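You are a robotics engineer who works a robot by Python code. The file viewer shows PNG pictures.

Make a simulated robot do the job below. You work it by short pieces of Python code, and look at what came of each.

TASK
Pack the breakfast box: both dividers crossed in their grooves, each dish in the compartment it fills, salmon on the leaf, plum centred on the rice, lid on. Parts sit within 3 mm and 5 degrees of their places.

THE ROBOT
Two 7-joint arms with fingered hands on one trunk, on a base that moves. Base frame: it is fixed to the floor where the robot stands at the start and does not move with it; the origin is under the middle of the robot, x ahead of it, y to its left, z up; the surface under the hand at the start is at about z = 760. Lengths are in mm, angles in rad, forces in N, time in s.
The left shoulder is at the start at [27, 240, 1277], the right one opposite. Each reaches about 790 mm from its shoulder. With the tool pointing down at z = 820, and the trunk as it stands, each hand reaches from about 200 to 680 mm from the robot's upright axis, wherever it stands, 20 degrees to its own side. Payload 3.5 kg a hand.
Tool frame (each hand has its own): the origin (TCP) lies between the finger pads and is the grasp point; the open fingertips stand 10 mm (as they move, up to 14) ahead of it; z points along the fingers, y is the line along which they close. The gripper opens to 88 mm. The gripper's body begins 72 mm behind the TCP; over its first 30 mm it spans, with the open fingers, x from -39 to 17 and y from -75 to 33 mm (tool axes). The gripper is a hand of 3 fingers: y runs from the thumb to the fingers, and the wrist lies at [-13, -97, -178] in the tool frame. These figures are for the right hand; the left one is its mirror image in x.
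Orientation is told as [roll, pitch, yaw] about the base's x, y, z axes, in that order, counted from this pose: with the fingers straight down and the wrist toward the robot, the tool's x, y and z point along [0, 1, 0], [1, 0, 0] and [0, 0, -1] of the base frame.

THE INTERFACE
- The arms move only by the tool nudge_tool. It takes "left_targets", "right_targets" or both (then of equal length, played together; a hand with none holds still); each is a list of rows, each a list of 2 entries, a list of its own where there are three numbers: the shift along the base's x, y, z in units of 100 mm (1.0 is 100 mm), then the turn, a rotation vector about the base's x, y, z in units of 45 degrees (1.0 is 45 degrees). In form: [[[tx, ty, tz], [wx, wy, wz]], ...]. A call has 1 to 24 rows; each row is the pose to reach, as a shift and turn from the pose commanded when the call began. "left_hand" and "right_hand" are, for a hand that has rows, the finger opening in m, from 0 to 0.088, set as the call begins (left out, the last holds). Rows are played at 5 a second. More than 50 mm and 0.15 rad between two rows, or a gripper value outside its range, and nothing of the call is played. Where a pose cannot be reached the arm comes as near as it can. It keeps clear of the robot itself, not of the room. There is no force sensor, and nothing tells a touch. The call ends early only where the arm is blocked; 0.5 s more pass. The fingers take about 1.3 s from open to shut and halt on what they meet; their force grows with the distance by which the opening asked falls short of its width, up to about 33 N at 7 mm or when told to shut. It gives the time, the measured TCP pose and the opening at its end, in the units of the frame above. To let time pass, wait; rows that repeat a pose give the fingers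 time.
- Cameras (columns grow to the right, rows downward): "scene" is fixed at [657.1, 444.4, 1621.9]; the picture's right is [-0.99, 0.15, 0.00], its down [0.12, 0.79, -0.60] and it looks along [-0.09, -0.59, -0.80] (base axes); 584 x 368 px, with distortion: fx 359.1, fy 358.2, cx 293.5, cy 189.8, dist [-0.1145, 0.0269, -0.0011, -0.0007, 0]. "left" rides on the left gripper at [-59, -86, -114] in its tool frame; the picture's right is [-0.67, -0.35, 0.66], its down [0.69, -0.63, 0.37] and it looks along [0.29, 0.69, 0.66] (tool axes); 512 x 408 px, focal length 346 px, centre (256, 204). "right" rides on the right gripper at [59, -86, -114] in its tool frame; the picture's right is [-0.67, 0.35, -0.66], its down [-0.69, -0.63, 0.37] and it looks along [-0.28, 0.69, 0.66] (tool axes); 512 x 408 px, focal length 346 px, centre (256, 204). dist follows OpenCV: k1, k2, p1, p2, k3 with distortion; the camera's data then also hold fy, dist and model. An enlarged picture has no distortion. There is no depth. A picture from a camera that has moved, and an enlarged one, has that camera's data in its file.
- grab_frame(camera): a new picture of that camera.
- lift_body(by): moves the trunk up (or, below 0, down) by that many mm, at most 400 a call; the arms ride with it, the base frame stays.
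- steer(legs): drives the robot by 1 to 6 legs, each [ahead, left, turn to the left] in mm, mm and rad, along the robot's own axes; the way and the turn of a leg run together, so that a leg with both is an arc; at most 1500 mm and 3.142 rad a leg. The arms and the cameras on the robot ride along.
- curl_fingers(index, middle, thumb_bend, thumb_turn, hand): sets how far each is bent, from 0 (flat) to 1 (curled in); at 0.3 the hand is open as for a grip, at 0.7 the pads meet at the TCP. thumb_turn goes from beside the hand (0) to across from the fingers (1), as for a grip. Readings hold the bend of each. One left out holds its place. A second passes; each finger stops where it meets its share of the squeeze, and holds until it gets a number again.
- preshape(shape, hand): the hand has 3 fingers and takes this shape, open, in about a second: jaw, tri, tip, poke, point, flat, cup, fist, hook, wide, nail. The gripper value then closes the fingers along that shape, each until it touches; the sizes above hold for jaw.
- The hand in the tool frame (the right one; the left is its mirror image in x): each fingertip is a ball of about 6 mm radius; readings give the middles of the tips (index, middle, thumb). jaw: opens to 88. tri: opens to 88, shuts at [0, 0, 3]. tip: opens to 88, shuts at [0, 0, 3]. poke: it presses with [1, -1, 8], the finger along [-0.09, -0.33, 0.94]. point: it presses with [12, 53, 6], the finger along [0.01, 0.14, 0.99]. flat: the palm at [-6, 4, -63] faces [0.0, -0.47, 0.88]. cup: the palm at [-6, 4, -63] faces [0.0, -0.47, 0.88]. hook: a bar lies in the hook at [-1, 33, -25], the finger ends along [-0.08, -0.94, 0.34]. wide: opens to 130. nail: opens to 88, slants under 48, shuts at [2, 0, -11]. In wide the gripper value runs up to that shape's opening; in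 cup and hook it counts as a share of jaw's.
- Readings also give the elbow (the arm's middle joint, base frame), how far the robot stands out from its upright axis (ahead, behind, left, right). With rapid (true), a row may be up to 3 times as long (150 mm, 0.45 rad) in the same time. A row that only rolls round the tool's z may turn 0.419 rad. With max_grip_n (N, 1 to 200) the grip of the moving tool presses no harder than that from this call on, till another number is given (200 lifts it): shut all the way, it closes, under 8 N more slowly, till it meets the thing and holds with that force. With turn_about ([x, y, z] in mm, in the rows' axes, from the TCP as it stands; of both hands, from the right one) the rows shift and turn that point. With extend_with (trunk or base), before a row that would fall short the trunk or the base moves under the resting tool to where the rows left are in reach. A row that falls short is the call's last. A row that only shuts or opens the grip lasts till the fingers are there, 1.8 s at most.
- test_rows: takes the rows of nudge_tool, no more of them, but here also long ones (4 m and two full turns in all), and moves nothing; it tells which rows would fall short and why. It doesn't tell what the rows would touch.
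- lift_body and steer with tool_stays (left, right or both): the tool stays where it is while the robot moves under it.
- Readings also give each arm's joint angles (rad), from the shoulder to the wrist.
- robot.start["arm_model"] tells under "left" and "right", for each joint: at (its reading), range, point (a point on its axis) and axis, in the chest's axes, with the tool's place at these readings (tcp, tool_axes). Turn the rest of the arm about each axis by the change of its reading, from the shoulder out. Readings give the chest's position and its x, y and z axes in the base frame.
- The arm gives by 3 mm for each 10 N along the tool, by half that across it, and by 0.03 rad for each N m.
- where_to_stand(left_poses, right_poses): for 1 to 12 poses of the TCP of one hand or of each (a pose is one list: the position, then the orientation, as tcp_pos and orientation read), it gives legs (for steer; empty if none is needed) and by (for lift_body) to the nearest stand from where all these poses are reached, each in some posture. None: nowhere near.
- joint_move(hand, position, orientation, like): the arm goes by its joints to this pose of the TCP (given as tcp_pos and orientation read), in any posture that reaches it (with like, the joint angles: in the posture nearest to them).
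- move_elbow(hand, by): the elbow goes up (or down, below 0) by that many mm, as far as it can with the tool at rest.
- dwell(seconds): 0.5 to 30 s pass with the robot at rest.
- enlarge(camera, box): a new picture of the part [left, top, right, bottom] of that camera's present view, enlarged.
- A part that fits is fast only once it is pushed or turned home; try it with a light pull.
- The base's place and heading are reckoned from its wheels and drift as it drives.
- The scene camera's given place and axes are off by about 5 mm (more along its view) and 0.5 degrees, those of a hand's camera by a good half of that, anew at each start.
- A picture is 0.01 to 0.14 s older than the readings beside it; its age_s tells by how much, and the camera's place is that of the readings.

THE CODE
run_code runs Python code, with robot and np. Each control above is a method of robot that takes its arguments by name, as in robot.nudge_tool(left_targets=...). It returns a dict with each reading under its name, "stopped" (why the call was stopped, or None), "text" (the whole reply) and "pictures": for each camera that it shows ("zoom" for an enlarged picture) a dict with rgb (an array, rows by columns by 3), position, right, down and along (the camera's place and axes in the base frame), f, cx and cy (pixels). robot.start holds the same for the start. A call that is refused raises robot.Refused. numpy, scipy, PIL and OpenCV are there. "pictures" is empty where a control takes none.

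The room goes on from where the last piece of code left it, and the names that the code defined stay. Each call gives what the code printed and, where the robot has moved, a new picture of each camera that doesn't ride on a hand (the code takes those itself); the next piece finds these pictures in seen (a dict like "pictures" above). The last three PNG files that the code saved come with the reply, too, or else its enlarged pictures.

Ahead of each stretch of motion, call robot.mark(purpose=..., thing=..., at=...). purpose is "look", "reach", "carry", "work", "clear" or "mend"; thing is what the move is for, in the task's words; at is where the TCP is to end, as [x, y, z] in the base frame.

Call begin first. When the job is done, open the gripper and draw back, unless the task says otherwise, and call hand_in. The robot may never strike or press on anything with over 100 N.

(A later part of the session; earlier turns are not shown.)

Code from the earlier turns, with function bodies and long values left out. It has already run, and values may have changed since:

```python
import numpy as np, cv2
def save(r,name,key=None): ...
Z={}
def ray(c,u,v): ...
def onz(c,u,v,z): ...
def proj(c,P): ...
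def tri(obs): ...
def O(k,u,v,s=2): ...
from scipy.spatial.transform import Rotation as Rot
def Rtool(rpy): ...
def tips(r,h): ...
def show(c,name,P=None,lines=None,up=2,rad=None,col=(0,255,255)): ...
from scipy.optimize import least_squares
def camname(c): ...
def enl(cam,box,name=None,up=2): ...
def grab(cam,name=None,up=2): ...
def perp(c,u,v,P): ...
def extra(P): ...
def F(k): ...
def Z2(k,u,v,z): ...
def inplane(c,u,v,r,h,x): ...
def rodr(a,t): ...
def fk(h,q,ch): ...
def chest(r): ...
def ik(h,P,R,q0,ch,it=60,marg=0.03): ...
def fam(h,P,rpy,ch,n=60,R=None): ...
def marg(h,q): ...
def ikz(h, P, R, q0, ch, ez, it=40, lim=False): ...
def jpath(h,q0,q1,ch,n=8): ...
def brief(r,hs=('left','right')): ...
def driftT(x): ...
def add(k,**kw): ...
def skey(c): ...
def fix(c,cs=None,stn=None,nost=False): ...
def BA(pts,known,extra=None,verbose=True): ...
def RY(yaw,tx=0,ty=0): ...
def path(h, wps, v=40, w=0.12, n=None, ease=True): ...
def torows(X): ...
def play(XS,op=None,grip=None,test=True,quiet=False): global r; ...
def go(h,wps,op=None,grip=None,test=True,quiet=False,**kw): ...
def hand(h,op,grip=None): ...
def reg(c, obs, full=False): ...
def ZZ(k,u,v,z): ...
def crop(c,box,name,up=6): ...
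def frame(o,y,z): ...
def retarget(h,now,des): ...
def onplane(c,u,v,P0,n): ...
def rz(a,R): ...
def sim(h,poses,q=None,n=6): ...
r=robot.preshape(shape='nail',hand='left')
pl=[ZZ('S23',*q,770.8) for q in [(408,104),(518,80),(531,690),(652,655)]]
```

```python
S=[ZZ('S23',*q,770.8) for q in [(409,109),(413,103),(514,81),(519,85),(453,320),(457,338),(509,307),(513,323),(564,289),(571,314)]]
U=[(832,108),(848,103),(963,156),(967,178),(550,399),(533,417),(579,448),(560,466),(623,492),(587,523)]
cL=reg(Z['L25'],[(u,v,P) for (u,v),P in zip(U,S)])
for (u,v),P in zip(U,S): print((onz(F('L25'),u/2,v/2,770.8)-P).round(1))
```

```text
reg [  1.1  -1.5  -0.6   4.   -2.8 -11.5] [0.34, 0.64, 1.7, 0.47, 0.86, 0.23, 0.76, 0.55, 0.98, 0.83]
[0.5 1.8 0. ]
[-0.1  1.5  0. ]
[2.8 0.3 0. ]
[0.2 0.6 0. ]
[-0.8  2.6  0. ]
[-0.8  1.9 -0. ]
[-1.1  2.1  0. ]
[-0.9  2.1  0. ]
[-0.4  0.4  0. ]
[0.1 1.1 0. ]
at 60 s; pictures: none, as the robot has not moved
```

```python
go('left',[([826.5,-149.5,758.5],RY(9.7))],v=5)
hand('left',0,grip=5)
Z['L26']=grab('left','a.png')
go('left',[([826.5,-149.5,783],RY(9.7))],v=8)
Z['L27']=grab('left','b.png')
Z['S27']=enl('scene',[180,178,240,250],'c.png')
```

```text
t 60.6 stopped None ["left joints allow a turn about the tool's z of: [1.222, -0.175]"]
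left [826.5, -148.5, 760.5] [ 0.2 -0.1  9.8] open 41.5 q [1.677, 0.031, -1.204, 0.651, 1.108, -1.431, 1.681] elbow [537.9, 61.2, 982.2] tips [[-0.7, 27.2, -10.7], [8.2, -3.0, -39.4], [0.1, -28.2, -11.1]]
chest [205.5, -61.8, 1045.9] [0.9619, 0.001, -0.2735] [149.2, -59.4, -0.001]
left cmd [ 826.5 -149.5  758.5] err [0. 1. 2.] [ 0.25 -0.07  0.1 ]
t 61.3 stopped None ["left joints allow a turn about the tool's z of: [1.222, -0.175]"]
left [827.0, -148.5, 762.1] [ 0.2 -0.2  9.9] open 34.1 q [1.677, 0.03, -1.204, 0.651, 1.107, -1.431, 1.682] elbow [537.9, 61.2, 982.2] tips [[-1.5, 21.1, -11.0], [8.2, -3.0, -39.4], [-0.6, -22.8, -11.5]]
chest [206.1, -61.2, 1046.4] [0.9616, 0.001, -0.2744] [149.3, -59.4, -0.001]
left cmd [ 826.5 -149.5  758.5] err [0.5 1.  3.6] [ 0.26 -0.19  0.16]
t 62.6 stopped None ["left joints allow a turn about the tool's z of: [1.222, -0.175]"]
left [827.6, -148.8, 783.0] [0.3 0.1 9.7] open 25.6 q [1.698, 0.063, -1.171, 0.714, 1.138, -1.506, 1.703] elbow [542.5, 66.0, 994.4] tips [[-2.0, 19.4, -10.7], [7.8, -3.1, -46.4], [-1.7, -20.4, -10.8]]
chest [206.6, -61.4, 1046.3] [0.9615, 0.001, -0.275] [149.2, -59.4, -0.001]
left cmd [ 826.5 -149.5  783. ] err [1.1 0.7 0. ] [0.32 0.17 0.04]
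at 63 s; pictures: scene, a.png, b.png, c.png
```

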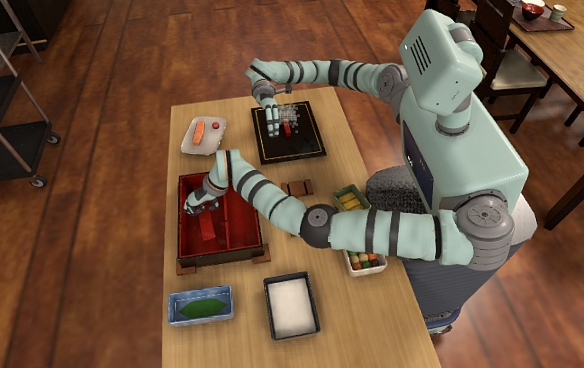

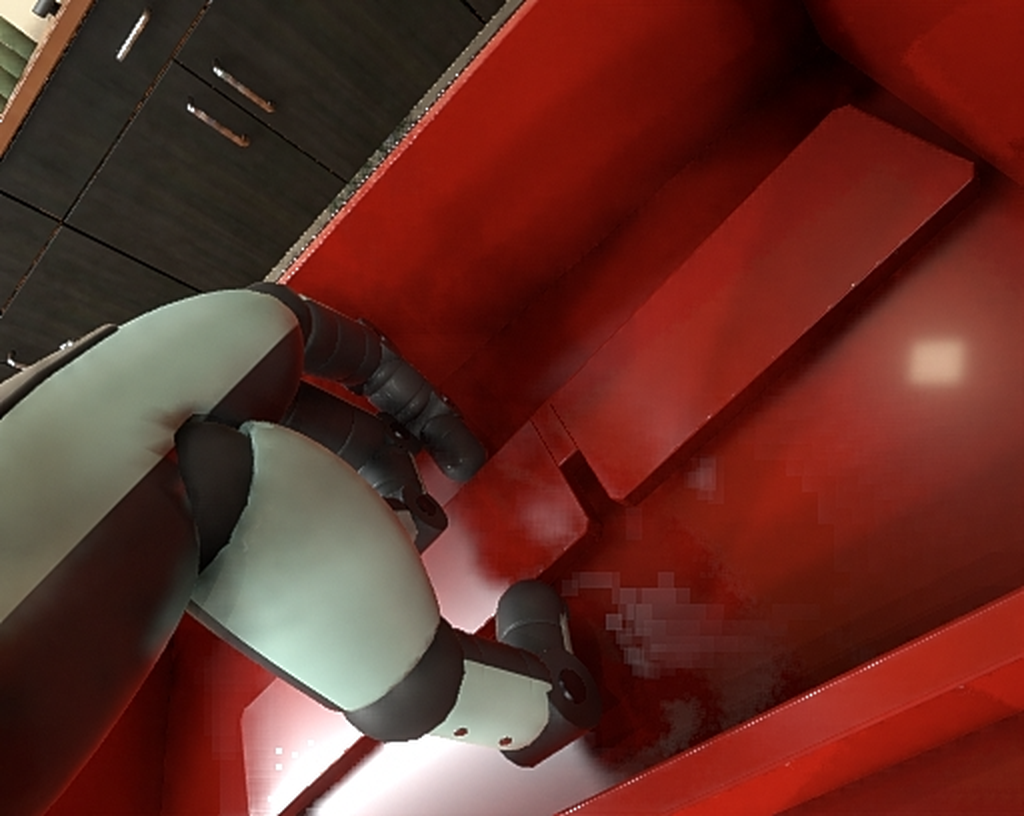

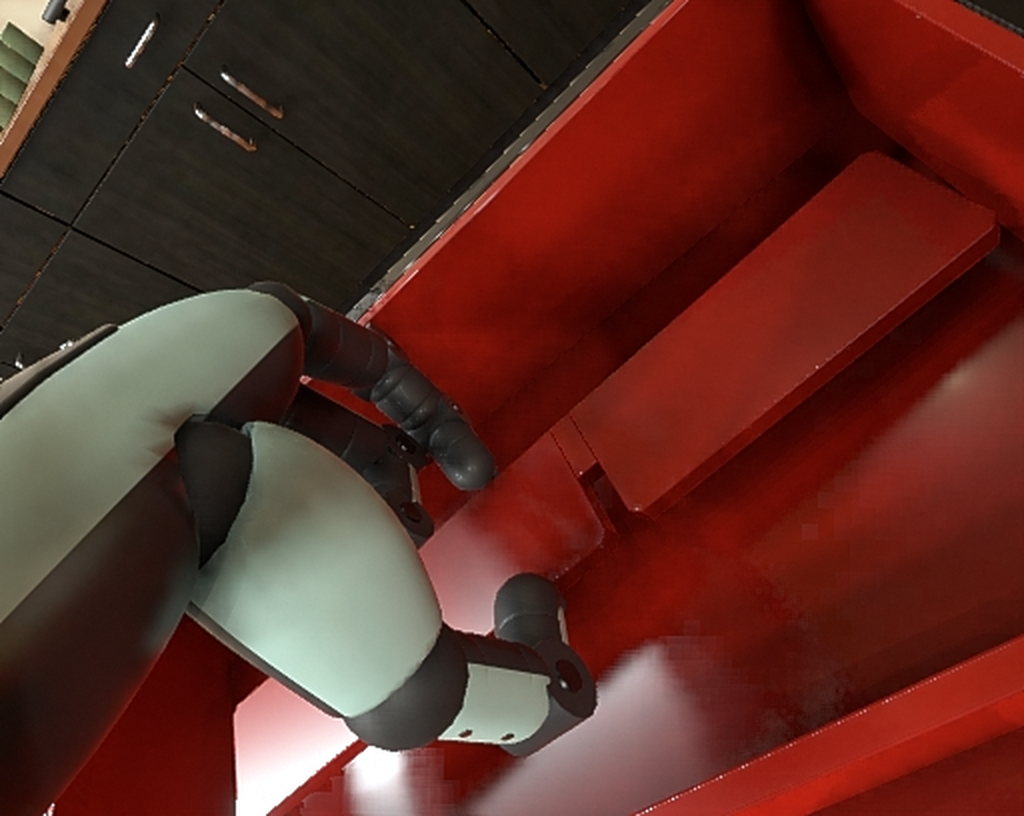

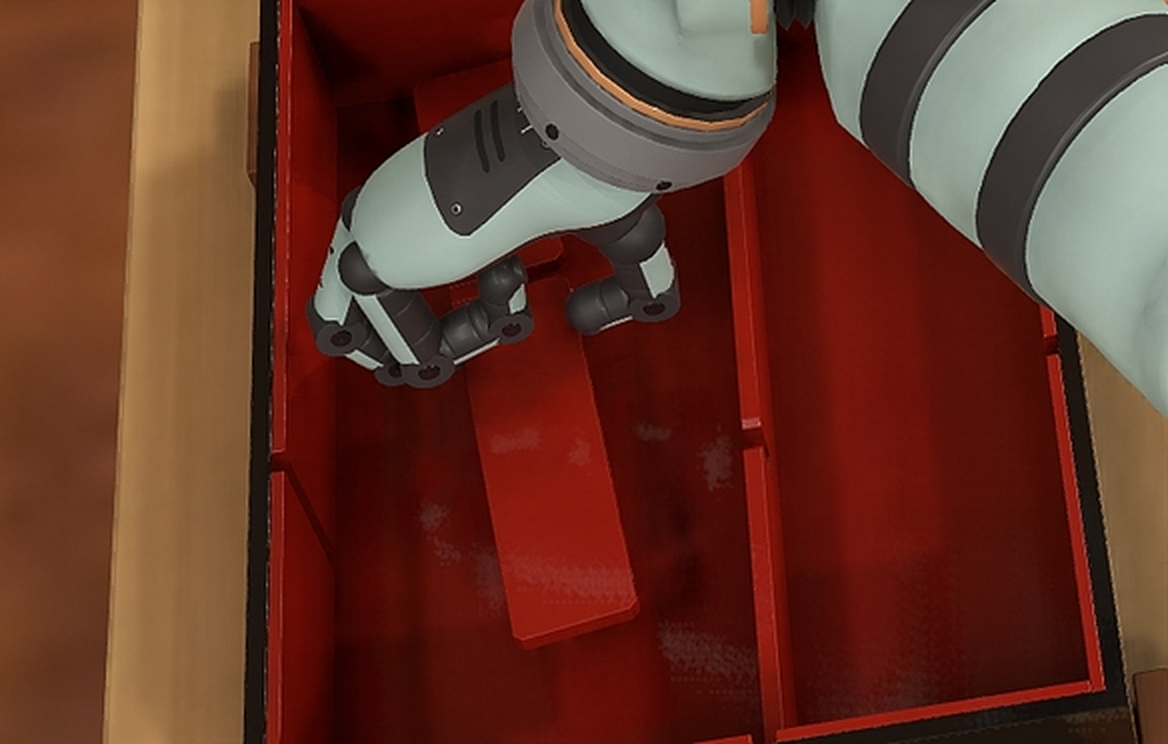

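```python
# plate model: x = up (top edge), y = long side, z = upper face normal, origin at the centre
o=np.mean(pl,0)-[0,0,2.2];P0=frame(o,(pl[2]+pl[3]-pl[0]-pl[1]),[0,0,1])
M=[(P-P0[0])@P0[1] for P in S];print(np.round(M,1))
def pnp(obs,init,w=0.3):
    def mk(s): return init[0]+s[:3],Rot.from_rotvec(s[3:]/100).as_matrix()@init[1]
    def res(s):
        o,R=mk(s);return np.r_[s/20,np.concatenate([perp(c,u/2,v/2,o+R@np.array(m))/w for c,u,v,m in obs])]
    s=least_squares(res,np.zeros(6),loss='soft_l1').x;o,R=mk(s)
    print('pnp',[round(float(np.linalg.norm(perp(c,u/2,v/2,o+R@np.array(m)))),1) for c,u,v,m in obs]);return o,R
def inhand(T,h,rr=None):
    rr=rr or r;R=Rtool(rr[h+'_orientation']);return (T[0]-np.array(rr[h+'_tcp_pos']))@R,R.T@T[1]
c=F('L27');s_=F('S27')
T=pnp([(c,u,v,m) for (u,v),m in zip([(857,156),(876,152),(993,210),(997,230),(570,415),(553,433),(597,462),(578,479),(640,513)],M)]+[(s_,516,636,[15,100.4,2.2]),(s_,634,602,[-15,100.4,2.2])],(P0[0]+[0,0,20],P0[1]))
TL=inhand(T,'left');print(T[0].round(1),T[1].round(3),TL[0].round(1),TL[1].round(3))
```

```text
[[  16.   -99.9    2.2]
 [  14.6 -101.7    2.2]
 [ -14.8 -100.2    2.2]
 [ -16.   -98.3    2.2]
 [  16.1  -21.6    2.2]
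 [  16.   -15.2    2.2]
 [   0.5  -20.9    2.2]
 [   0.3  -15.1    2.2]
 [ -15.3  -22.     2.2]
 [ -15.6  -12.9    2.2]]
pnp [1.3, 0.3, 1.6, 0.8, 0.7, 0.9, 0.3, 0.3, 0.9, 1.1, 0.4]
[ 827.  -153.   785.9] [[ 0.985 -0.164  0.051]
 [ 0.168  0.982 -0.081]
 [-0.037  0.089  0.995]] [-4.  -1.3 -2.9] [[-0.002  0.997 -0.083]
 [ 0.999  0.004  0.035]
 [ 0.035 -0.083 -0.996]]
at 63 s; pictures: none, as the robot has not moved
```

```python
robot.mark(purpose='mend',thing='short divider',at=[660,-45,895])
go('left',[([826,-148,850],RY(9.7),14),([800,-130,875],RY(-5,-3),22),([660,-45,895],RY(-90,-42),25)],w=0.11)
Z['L28']=grab('left','a.png');Z['R28']=grab('right','b.png')
Z['S28']=enl('scene',[205,180,335,265],'c.png')
```

```text
t 68.2 stopped None ["left joints allow a turn about the tool's z of: [3.84, -0.524]"]
left [660.8, -43.4, 895.5] [  0.3 -42.  -90. ] open 0.0 q [0.948, 0.73, -0.48, 1.765, 2.283, -1.091, -0.634] elbow [463.2, 329.7, 871.5] tips [[-3.0, 2.6, -10.4], [5.9, -1.7, -48.9], [-1.3, -6.8, -11.7]]
chest [206.8, -60.4, 1046.2] [0.9615, 0.0007, -0.2746] [149.2, -59.4, -0.001]
left cmd [660. -45. 895.] err [0.8 1.6 0.5] [ 0.   -0.21  0.18]
at 68 s; pictures: scene, a.png, b.png, c.png
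```

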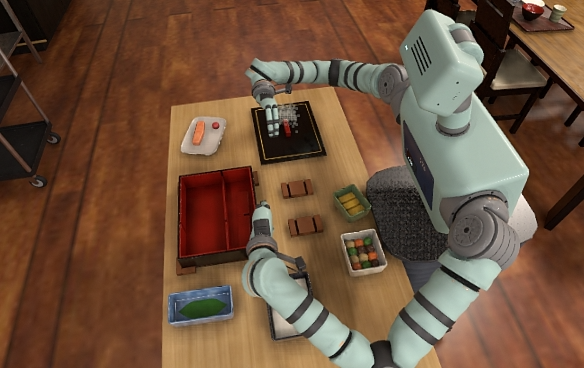

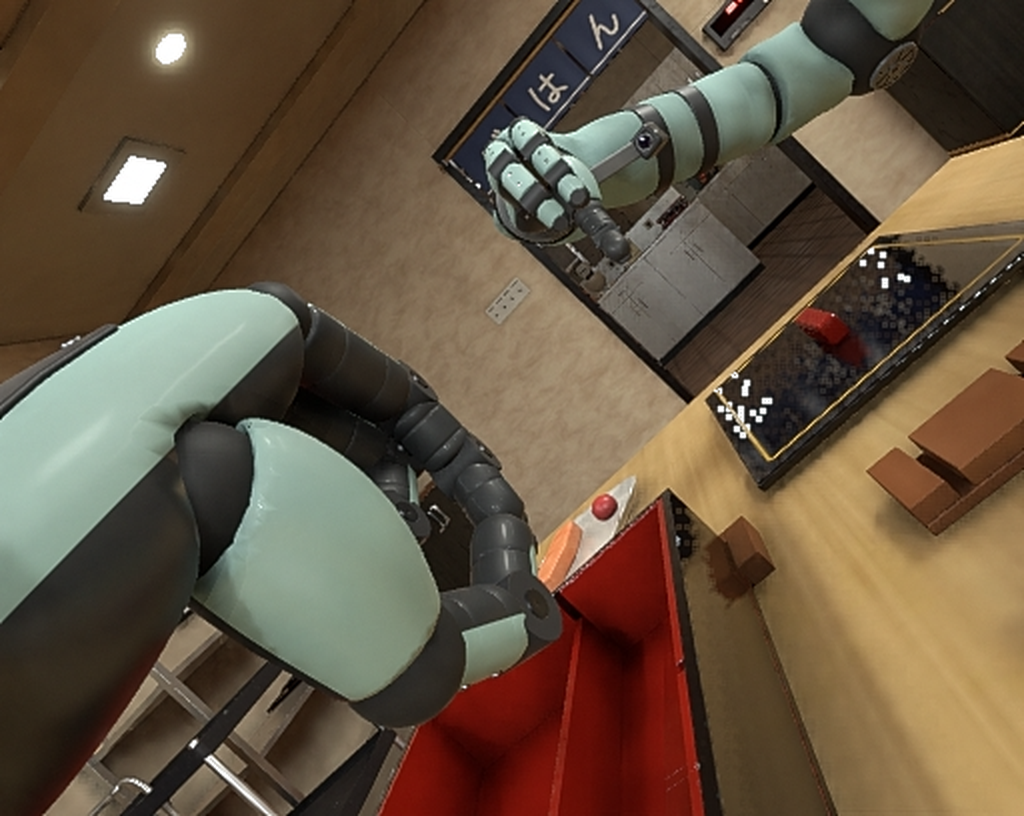

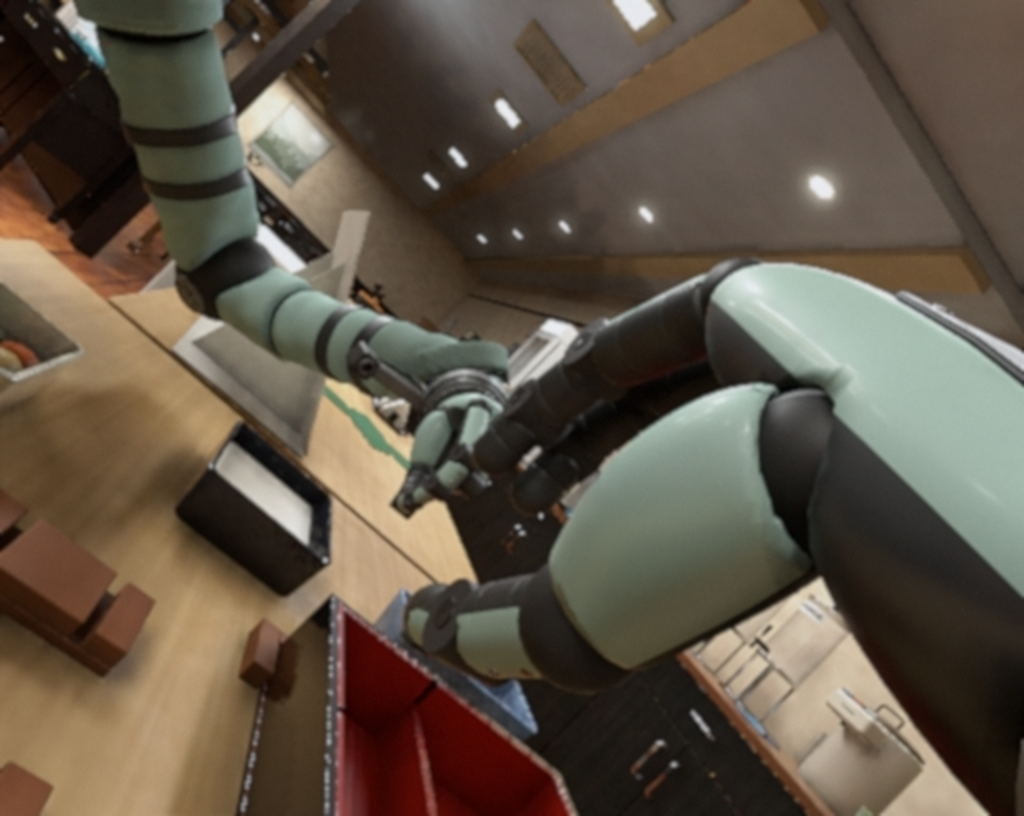

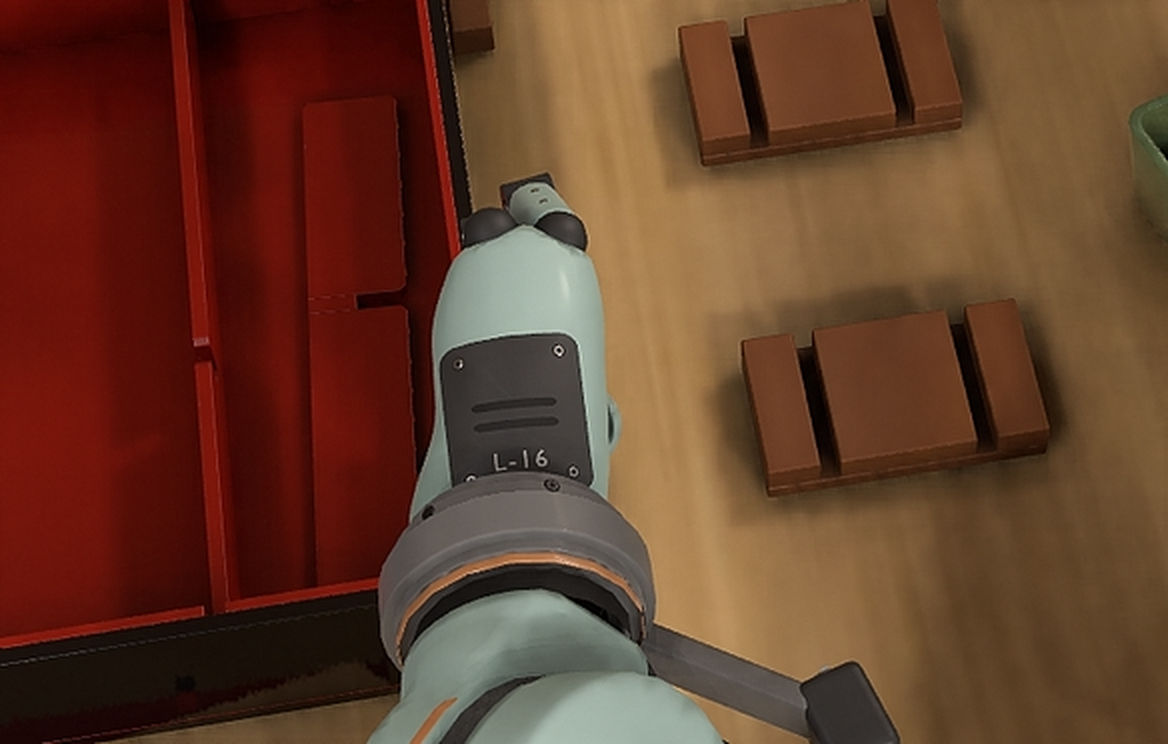

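```python
print([ZZ('S28',*q,770.8).round(1) for q in [(303,102),(397,95),(309,299),(310,313),(316,585)]])
sim('left',[([660,70,930],RY(-35)),([720,-100,850],RY(1,-15)),([720,-100,798],RY(1,-15))])
sim('right',[([720,-245,860],RY(0,-5)),([720,-245,774],RY(0,-5)),([720,-210,830],RY(25,12))])
robot.mark(purpose='mend',thing='short divider',at=[660,70,930])
r=robot.preshape(shape='jaw',hand='left')
go('left',[([660,70,930],RY(-35))],op=42,grip=12)
r=robot.preshape(shape='poke',hand='right');brief(r,['right'])
Z['S29']=enl('scene',[215,165,270,255],'a.png')
Z['L29']=grab('left','b.png');Z['R29']=grab('right','c.png')
```

```text
[array([ 730.3, -216. ,  770.8]), array([ 698.3, -213.9,  770.8]), array([ 733.2, -135.4,  770.8]), array([ 733.2, -129.9,  770.8]), array([737.4, -30.7, 770.8])]
left [660  70 930] q [ 1.5   1.25 -0.92  2.16  1.71 -1.42  1.1 ] e 0.0 elbow [ 474.  396. 1064.] minz 905 marg 0.35
left [ 720 -100  850] q [ 1.59  0.62 -1.17  1.77  1.28 -1.62  2.09] e 0.0 elbow [ 561.  237. 1004.] minz 1004 marg 0.75
left [ 720 -100  798] q [ 1.5   0.59 -1.22  1.73  1.14 -1.53  2.07] e 0.0 elbow [554. 236. 973.] minz 973 marg 0.78
right [ 720 -245  860] q [ 1.36  1.1  -0.95  2.02  1.43 -1.8   1.72] e 0.0 elbow [ 491. -496. 1012.] minz 933 marg 0.49
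right [ 720 -245  774] q [ 1.19  1.03 -1.02  1.97  1.15 -1.65  1.69] e 0.0 elbow [ 482. -492.  963.] minz 963 marg 0.55
right [ 720 -210  830] q [ 1.15  1.16 -0.85  1.95  1.38 -1.08  1.  ] e 0.0 elbow [ 458. -522.  983.] minz 968 marg 0.56
t 71.6 stopped None ["left joints allow a turn about the tool's z of: [1.571, -2.094]"]
left [660.3, 71.6, 930.4] [  0.   -0.3 -34.9] open 41.8 q [1.468, 1.246, -0.878, 2.166, 1.716, -1.445, 1.108] elbow [470.6, 397.9, 1059.5] tips [[-5.5, 27.2, 4.4], [9.5, 27.5, 2.7], [0.1, -28.4, 2.3]]
chest [206.5, -60.4, 1046.3] [0.9616, 0.0007, -0.2744] [149.2, -59.4, -0.001]
left cmd [660.  70. 930.] err [0.3 1.6 0.4] [-0.16 -0.23  0.11]
t 73.2 stopped None []
right [607.0, -262.9, 945.9] [ -0.1 -45.   89.9] open 0.1 q [0.574, 1.105, -0.033, 1.862, 2.854, -1.417, -0.71] elbow [361.0, -554.0, 914.3] tips [[1.7, 5.0, 4.5], [-7.8, -4.1, -35.0], [10.1, 1.5, -33.9]]
chest [206.6, -60.2, 1046.2] [0.9616, 0.0007, -0.2745] [149.3, -59.4, -0.001]
at 73 s; pictures: scene, a.png, b.png, c.png
```

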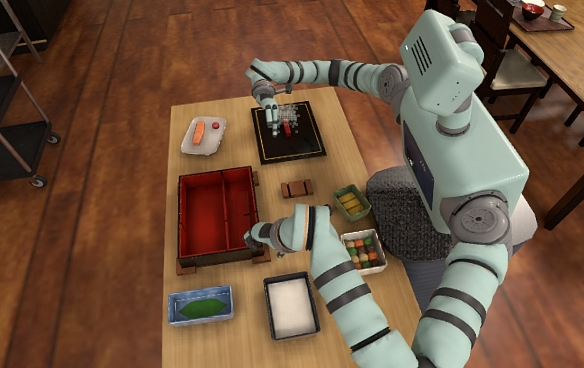

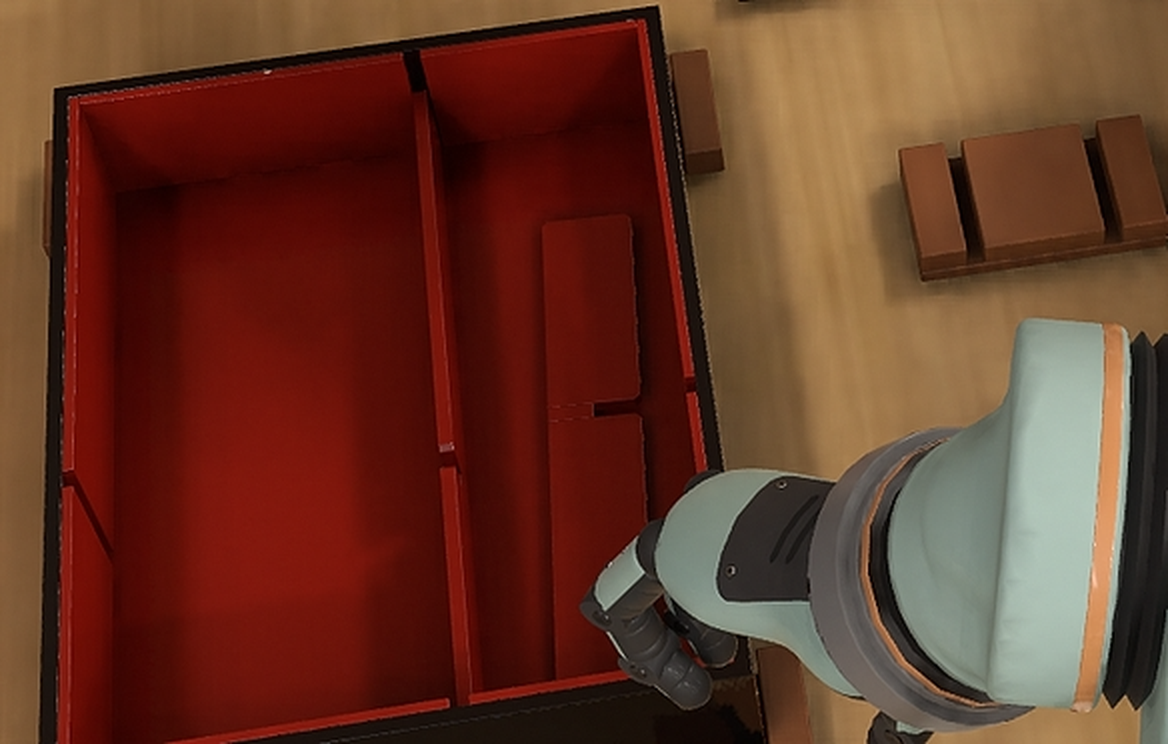

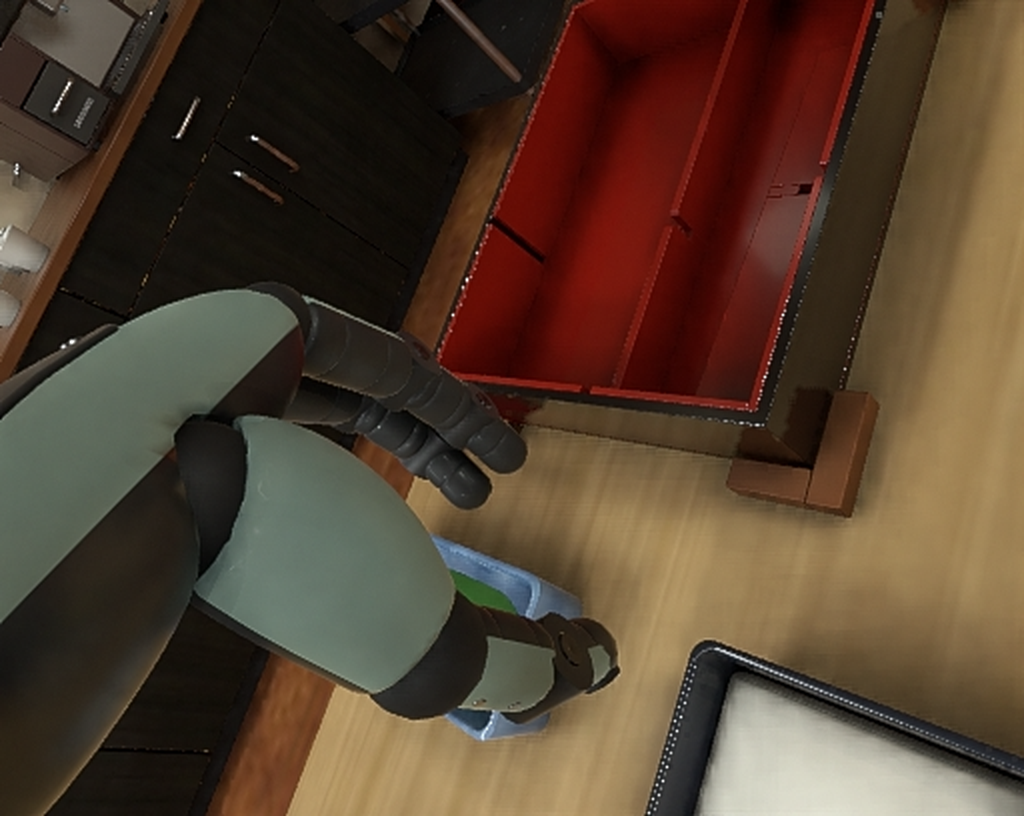

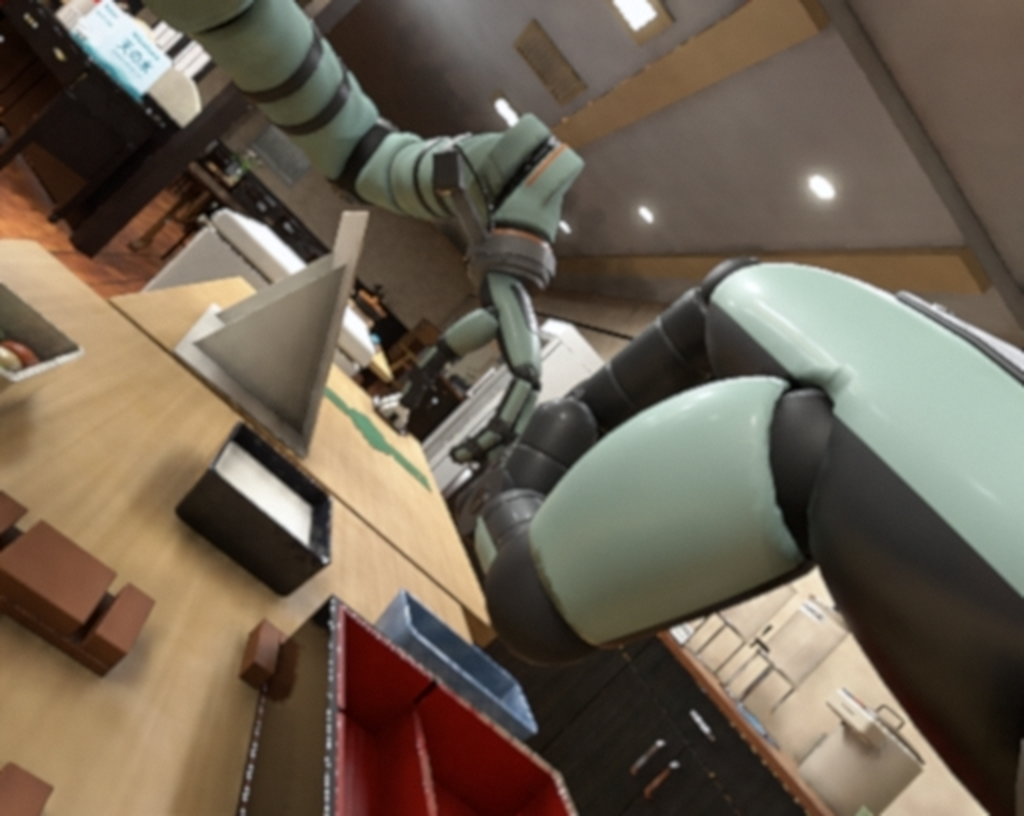

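```python
robot.mark(purpose='mend',thing='short divider',at=[712,-228,776])
Rp=RY(5,0,10)
go('right',[([690,-235,880],RY(25,8,8),30),([712,-228,832],Rp,20)])
r30=r
Z['S30']=enl('scene',[215,140,275,200]);show(F('S30'),'a.png',tips(r,'right'),rad=6)
Z['R30']=grab('right','b.png');Z['L30']=grab('left','c.png')
```

```text
t 76.9 stopped None ["right joints allow a turn about the tool's z of: [1.745, -2.094]"]
right [713.5, -227.8, 833.3] [0.6 9.8 5. ] open 0.1 q [1.395, 1.098, -1.03, 1.922, 1.56, -1.623, 1.55] elbow [492.4, -493.0, 1018.8] tips [[1.6, -0.1, 2.4], [-7.2, -2.1, -39.5], [5.1, -1.6, -34.0]]
chest [207.5, -59.6, 1046.5] [0.9617, 0.0005, -0.2742] [149.2, -59.4, -0.001]
right cmd [ 712. -228.  832.] err [1.5 0.2 1.3] [-0.23 -0.19  0.01]
at 77 s; pictures: scene, a.png, b.png, c.png
```

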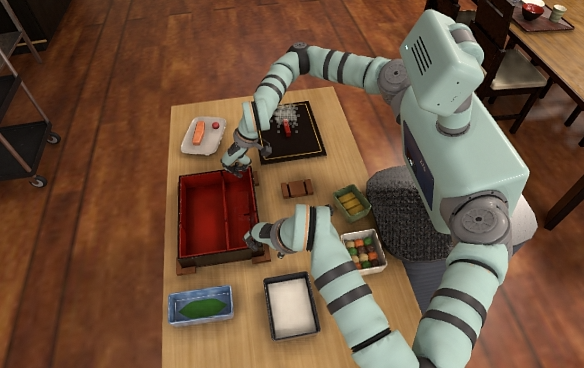

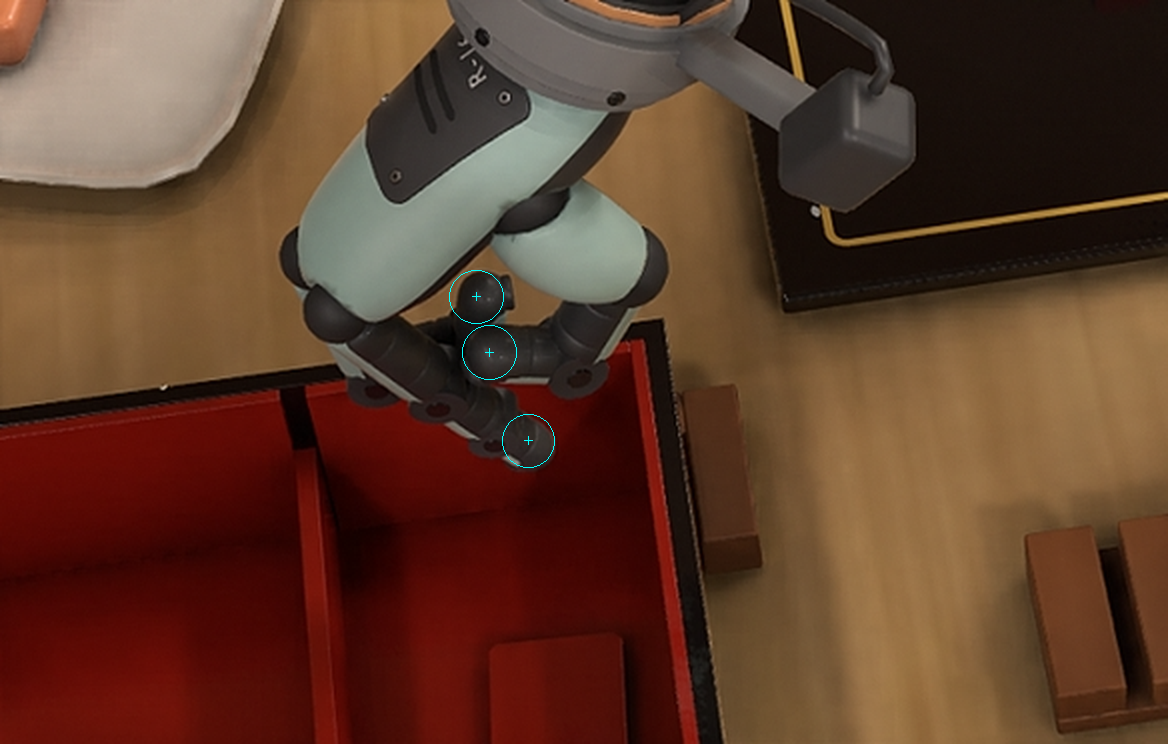

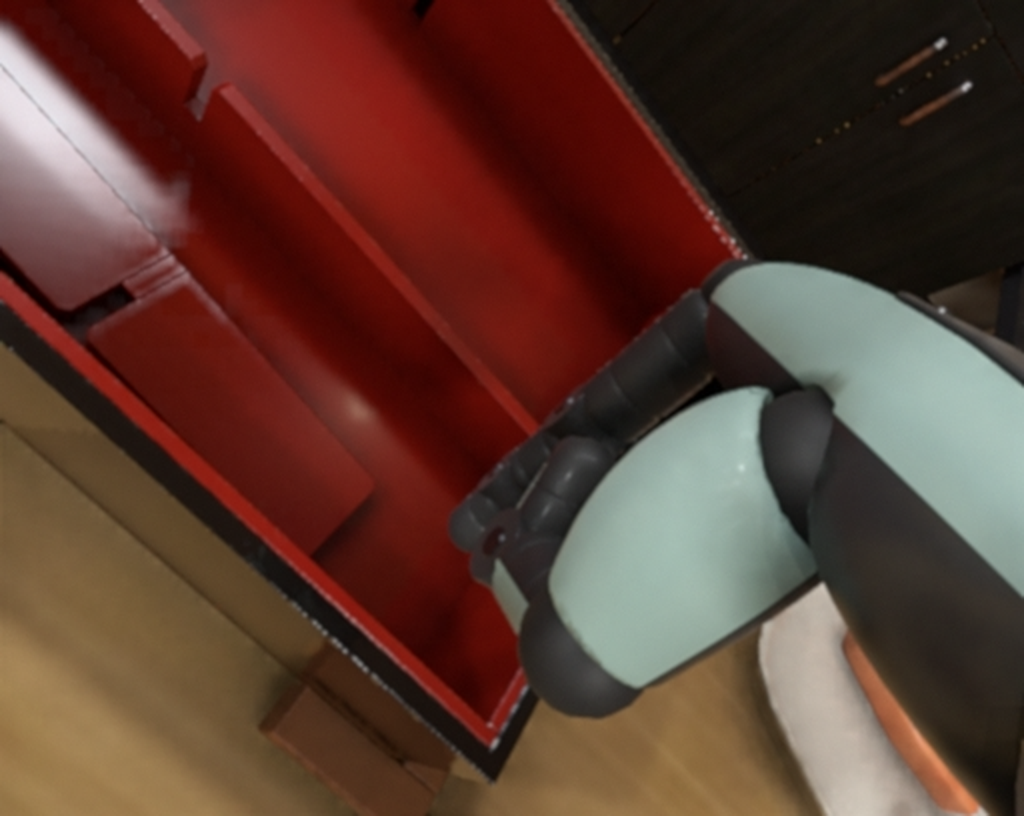

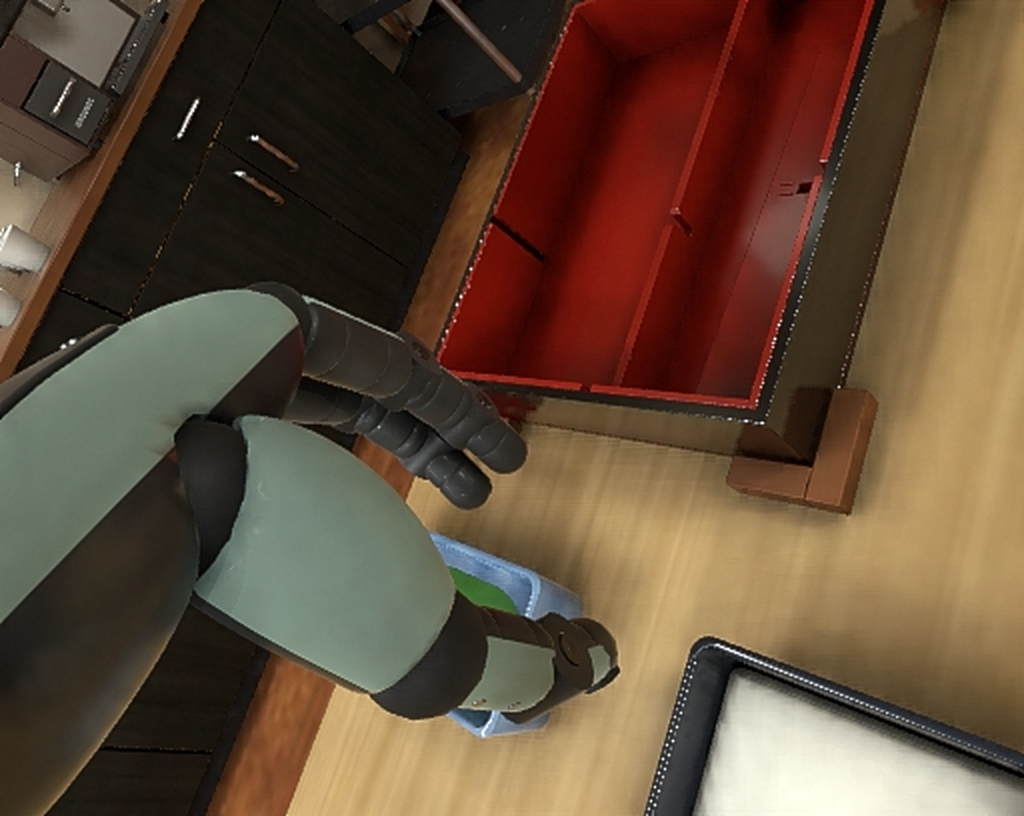

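```python
t=tips(r,'right')[0]
for a,b in [((630,268),(590,648)),((578,378),(497,541)),((437,409),(565,408))]:
    P,e=tri([(F('S30'),a[0]/2,a[1]/2),(F('R30'),b[0]/2,b[1]/2)]);print(P,e,(P-t).round(1))
print(t, [ (Z2('S30',*q,z)-t).round(1) for q,z in [((372,392),t[2]+22),((372,392),t[2]+28)]])
```

```text
[ 684.4 -231.   883.1] [1.9, 1.9] [-28.5  -4.8  52.1]
[ 699.6 -222.2  857.2] [1.3, 1.3] [-13.3   4.   26.2]
[ 731.2 -217.1  858.4] [1.1, 1.1] [18.3  9.1 27.4]
[ 712.8550952  -226.22427848  830.9695066 ] [array([32.5, -1.5, 22. ]), array([31.8,  3.7, 28. ])]
at 77 s; pictures: none, as the robot has not moved
```

```python
tipR=np.array([1.6,-0.1,2.4])
def ball(P,R): return np.array(P,float)-R@tipR,R
Rp=RY(-10,0,13)
go('right',[ball([720.5,-228,795],Rp)+(14,),ball([720.5,-227,771.5],Rp)+(8,),ball([722,-217,771.3],Rp)+(4,),ball([723,-210.5,771.3],Rp)+(2.5,)])
print(tips(r,'right')[0])
Z['S31']=enl('scene',[215,165,270,255]);show(F('S31'),'a.png',tips(r,'right')[:1],rad=6)
Z['S31b']=enl('scene',[228,185,260,212]);show(F('S31b'),'b.png',tips(r,'right')[:1],rad=6)
Z['R31']=grab('right','c.png')
```

```text
t 79.3 stopped None ["right joints allow a turn about the tool's z of: [1.571, -2.443]"]
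right [723.8, -213.4, 775.7] [ -2.5  12.7 -10.4] open 0.1 q [1.412, 0.93, -1.161, 1.766, 1.501, -1.738, 1.857] elbow [518.3, -454.7, 994.5] tips [[1.6, -0.1, 2.4], [-7.2, -2.1, -39.5], [5.1, -1.6, -34.0]]
chest [207.2, -59.7, 1046.6] [0.9618, 0.0004, -0.2738] [149.2, -59.4, -0.001]
right cmd [ 723.4 -212.1  773.7] err [ 0.4 -1.3  2. ] [-0.18 -0.05 -0.08]
[ 723.43901317 -211.81375206  773.31598952]
at 79 s; pictures: scene, a.png, b.png, c.png
```

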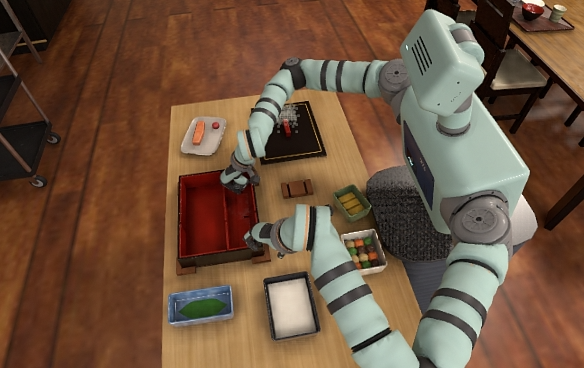

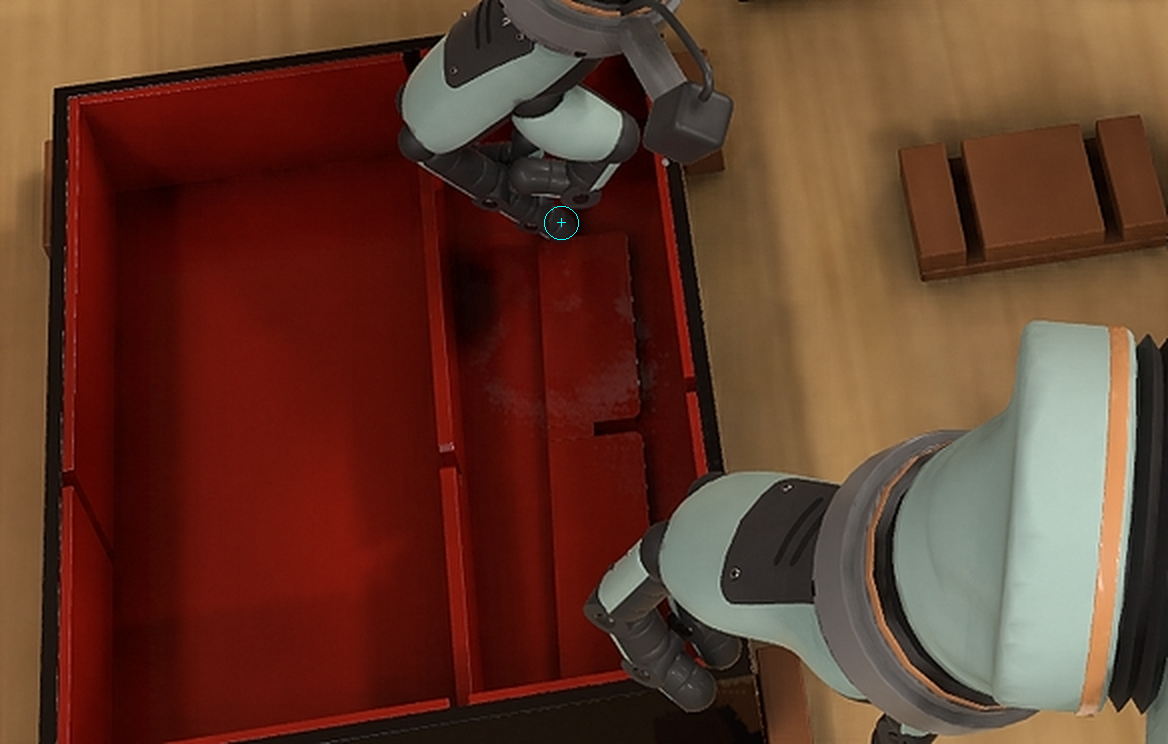

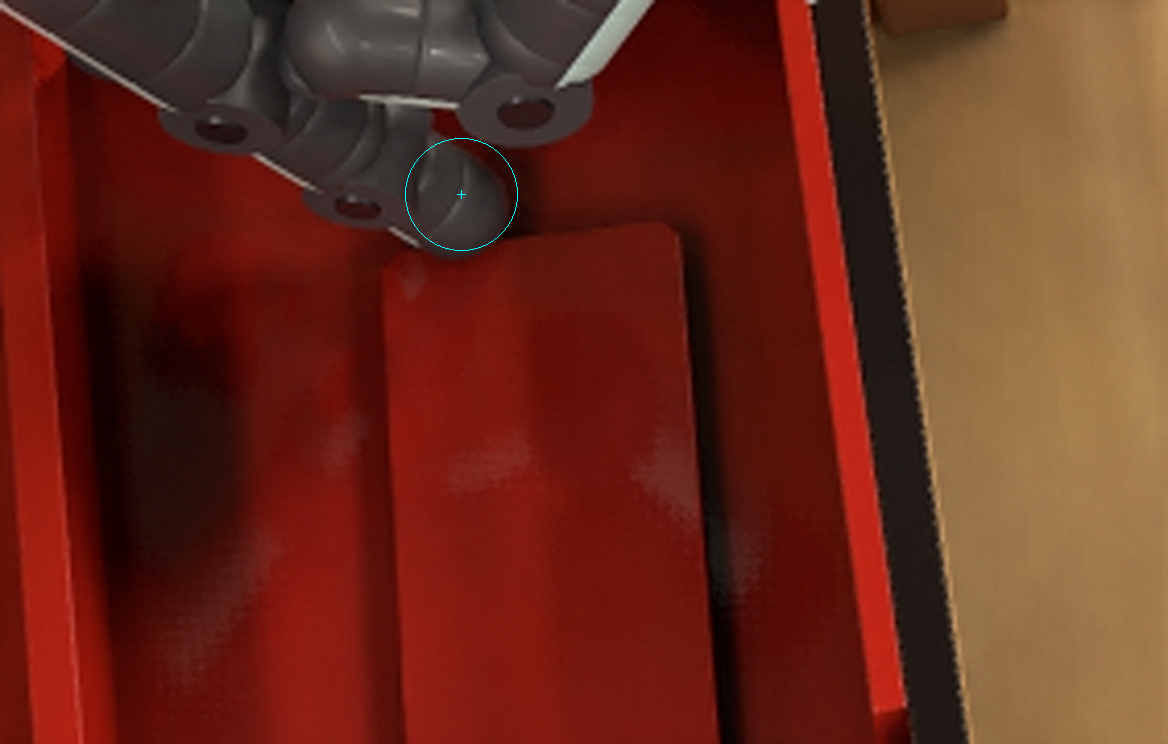

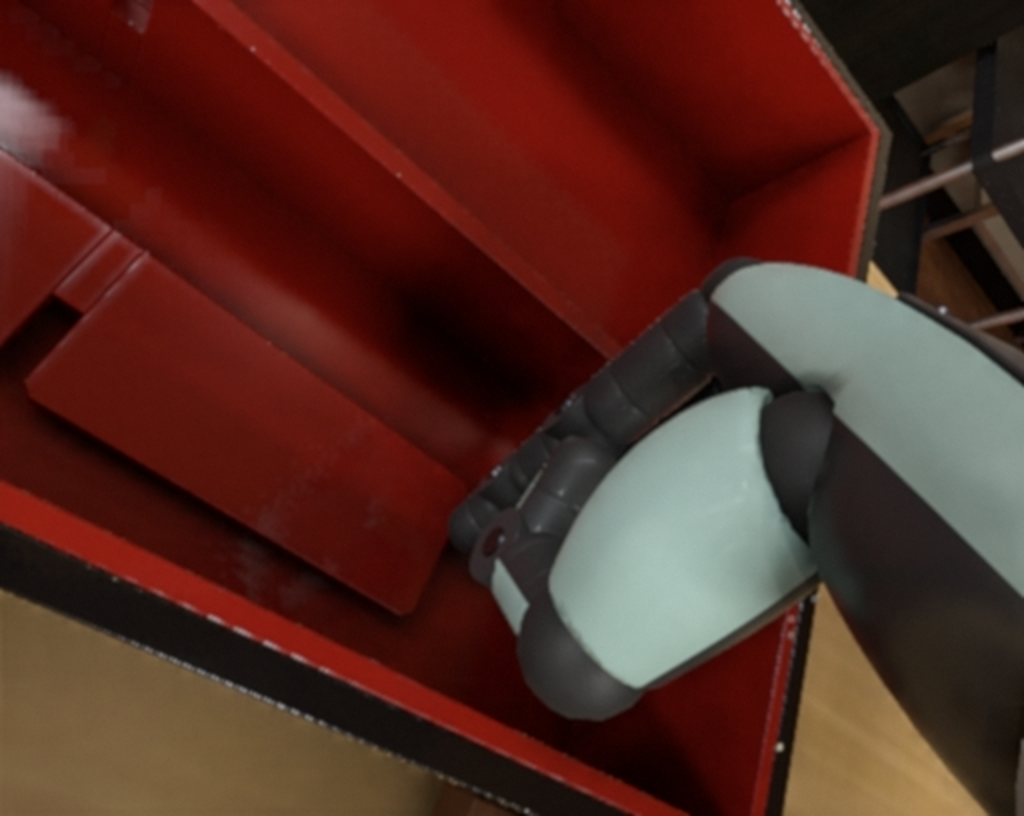

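```python
def arc(th,x,yaw,lean,rho=205.2):
    a=np.radians(th);R=Rot.from_euler('x',lean,degrees=True).as_matrix()@RY(yaw,0,13)
    return ball([x,-4.5-rho*np.cos(a),770.5+rho*np.sin(a)],R)
robot.mark(purpose='mend',thing='short divider',at=[734,-202,833])
go('right',[arc(0.8,723,-10,1),arc(3,723.5,-8,6),arc(6,725,-4,11)],v=3,w=0.035)
print(tips(r,'right')[0])
Z['S32']=enl('scene',[215,165,270,255],'a.png')
Z['R32']=grab('right','c.png')
```

```text
t 81.8 stopped None ["right joints allow a turn about the tool's z of: [1.745, -2.269]"]
right [725.8, -210.1, 793.6] [10.4 13.6 -1.5] open 0.1 q [1.312, 1.026, -1.019, 1.803, 1.515, -1.484, 1.607] elbow [493.7, -487.0, 990.3] tips [[2.1, -0.5, 1.8], [-7.2, -2.1, -39.5], [5.1, -1.6, -34.0]]
chest [207.7, -59.5, 1046.5] [0.9616, 0.0005, -0.2743] [149.2, -59.4, -0.001]
right cmd [ 725.5 -210.6  793.9] err [ 0.3  0.5 -0.3] [ 0.06  0.13 -0.05]
[ 725.05119554 -207.68779542  792.36688973]
at 82 s; pictures: scene, a.png, c.png
```

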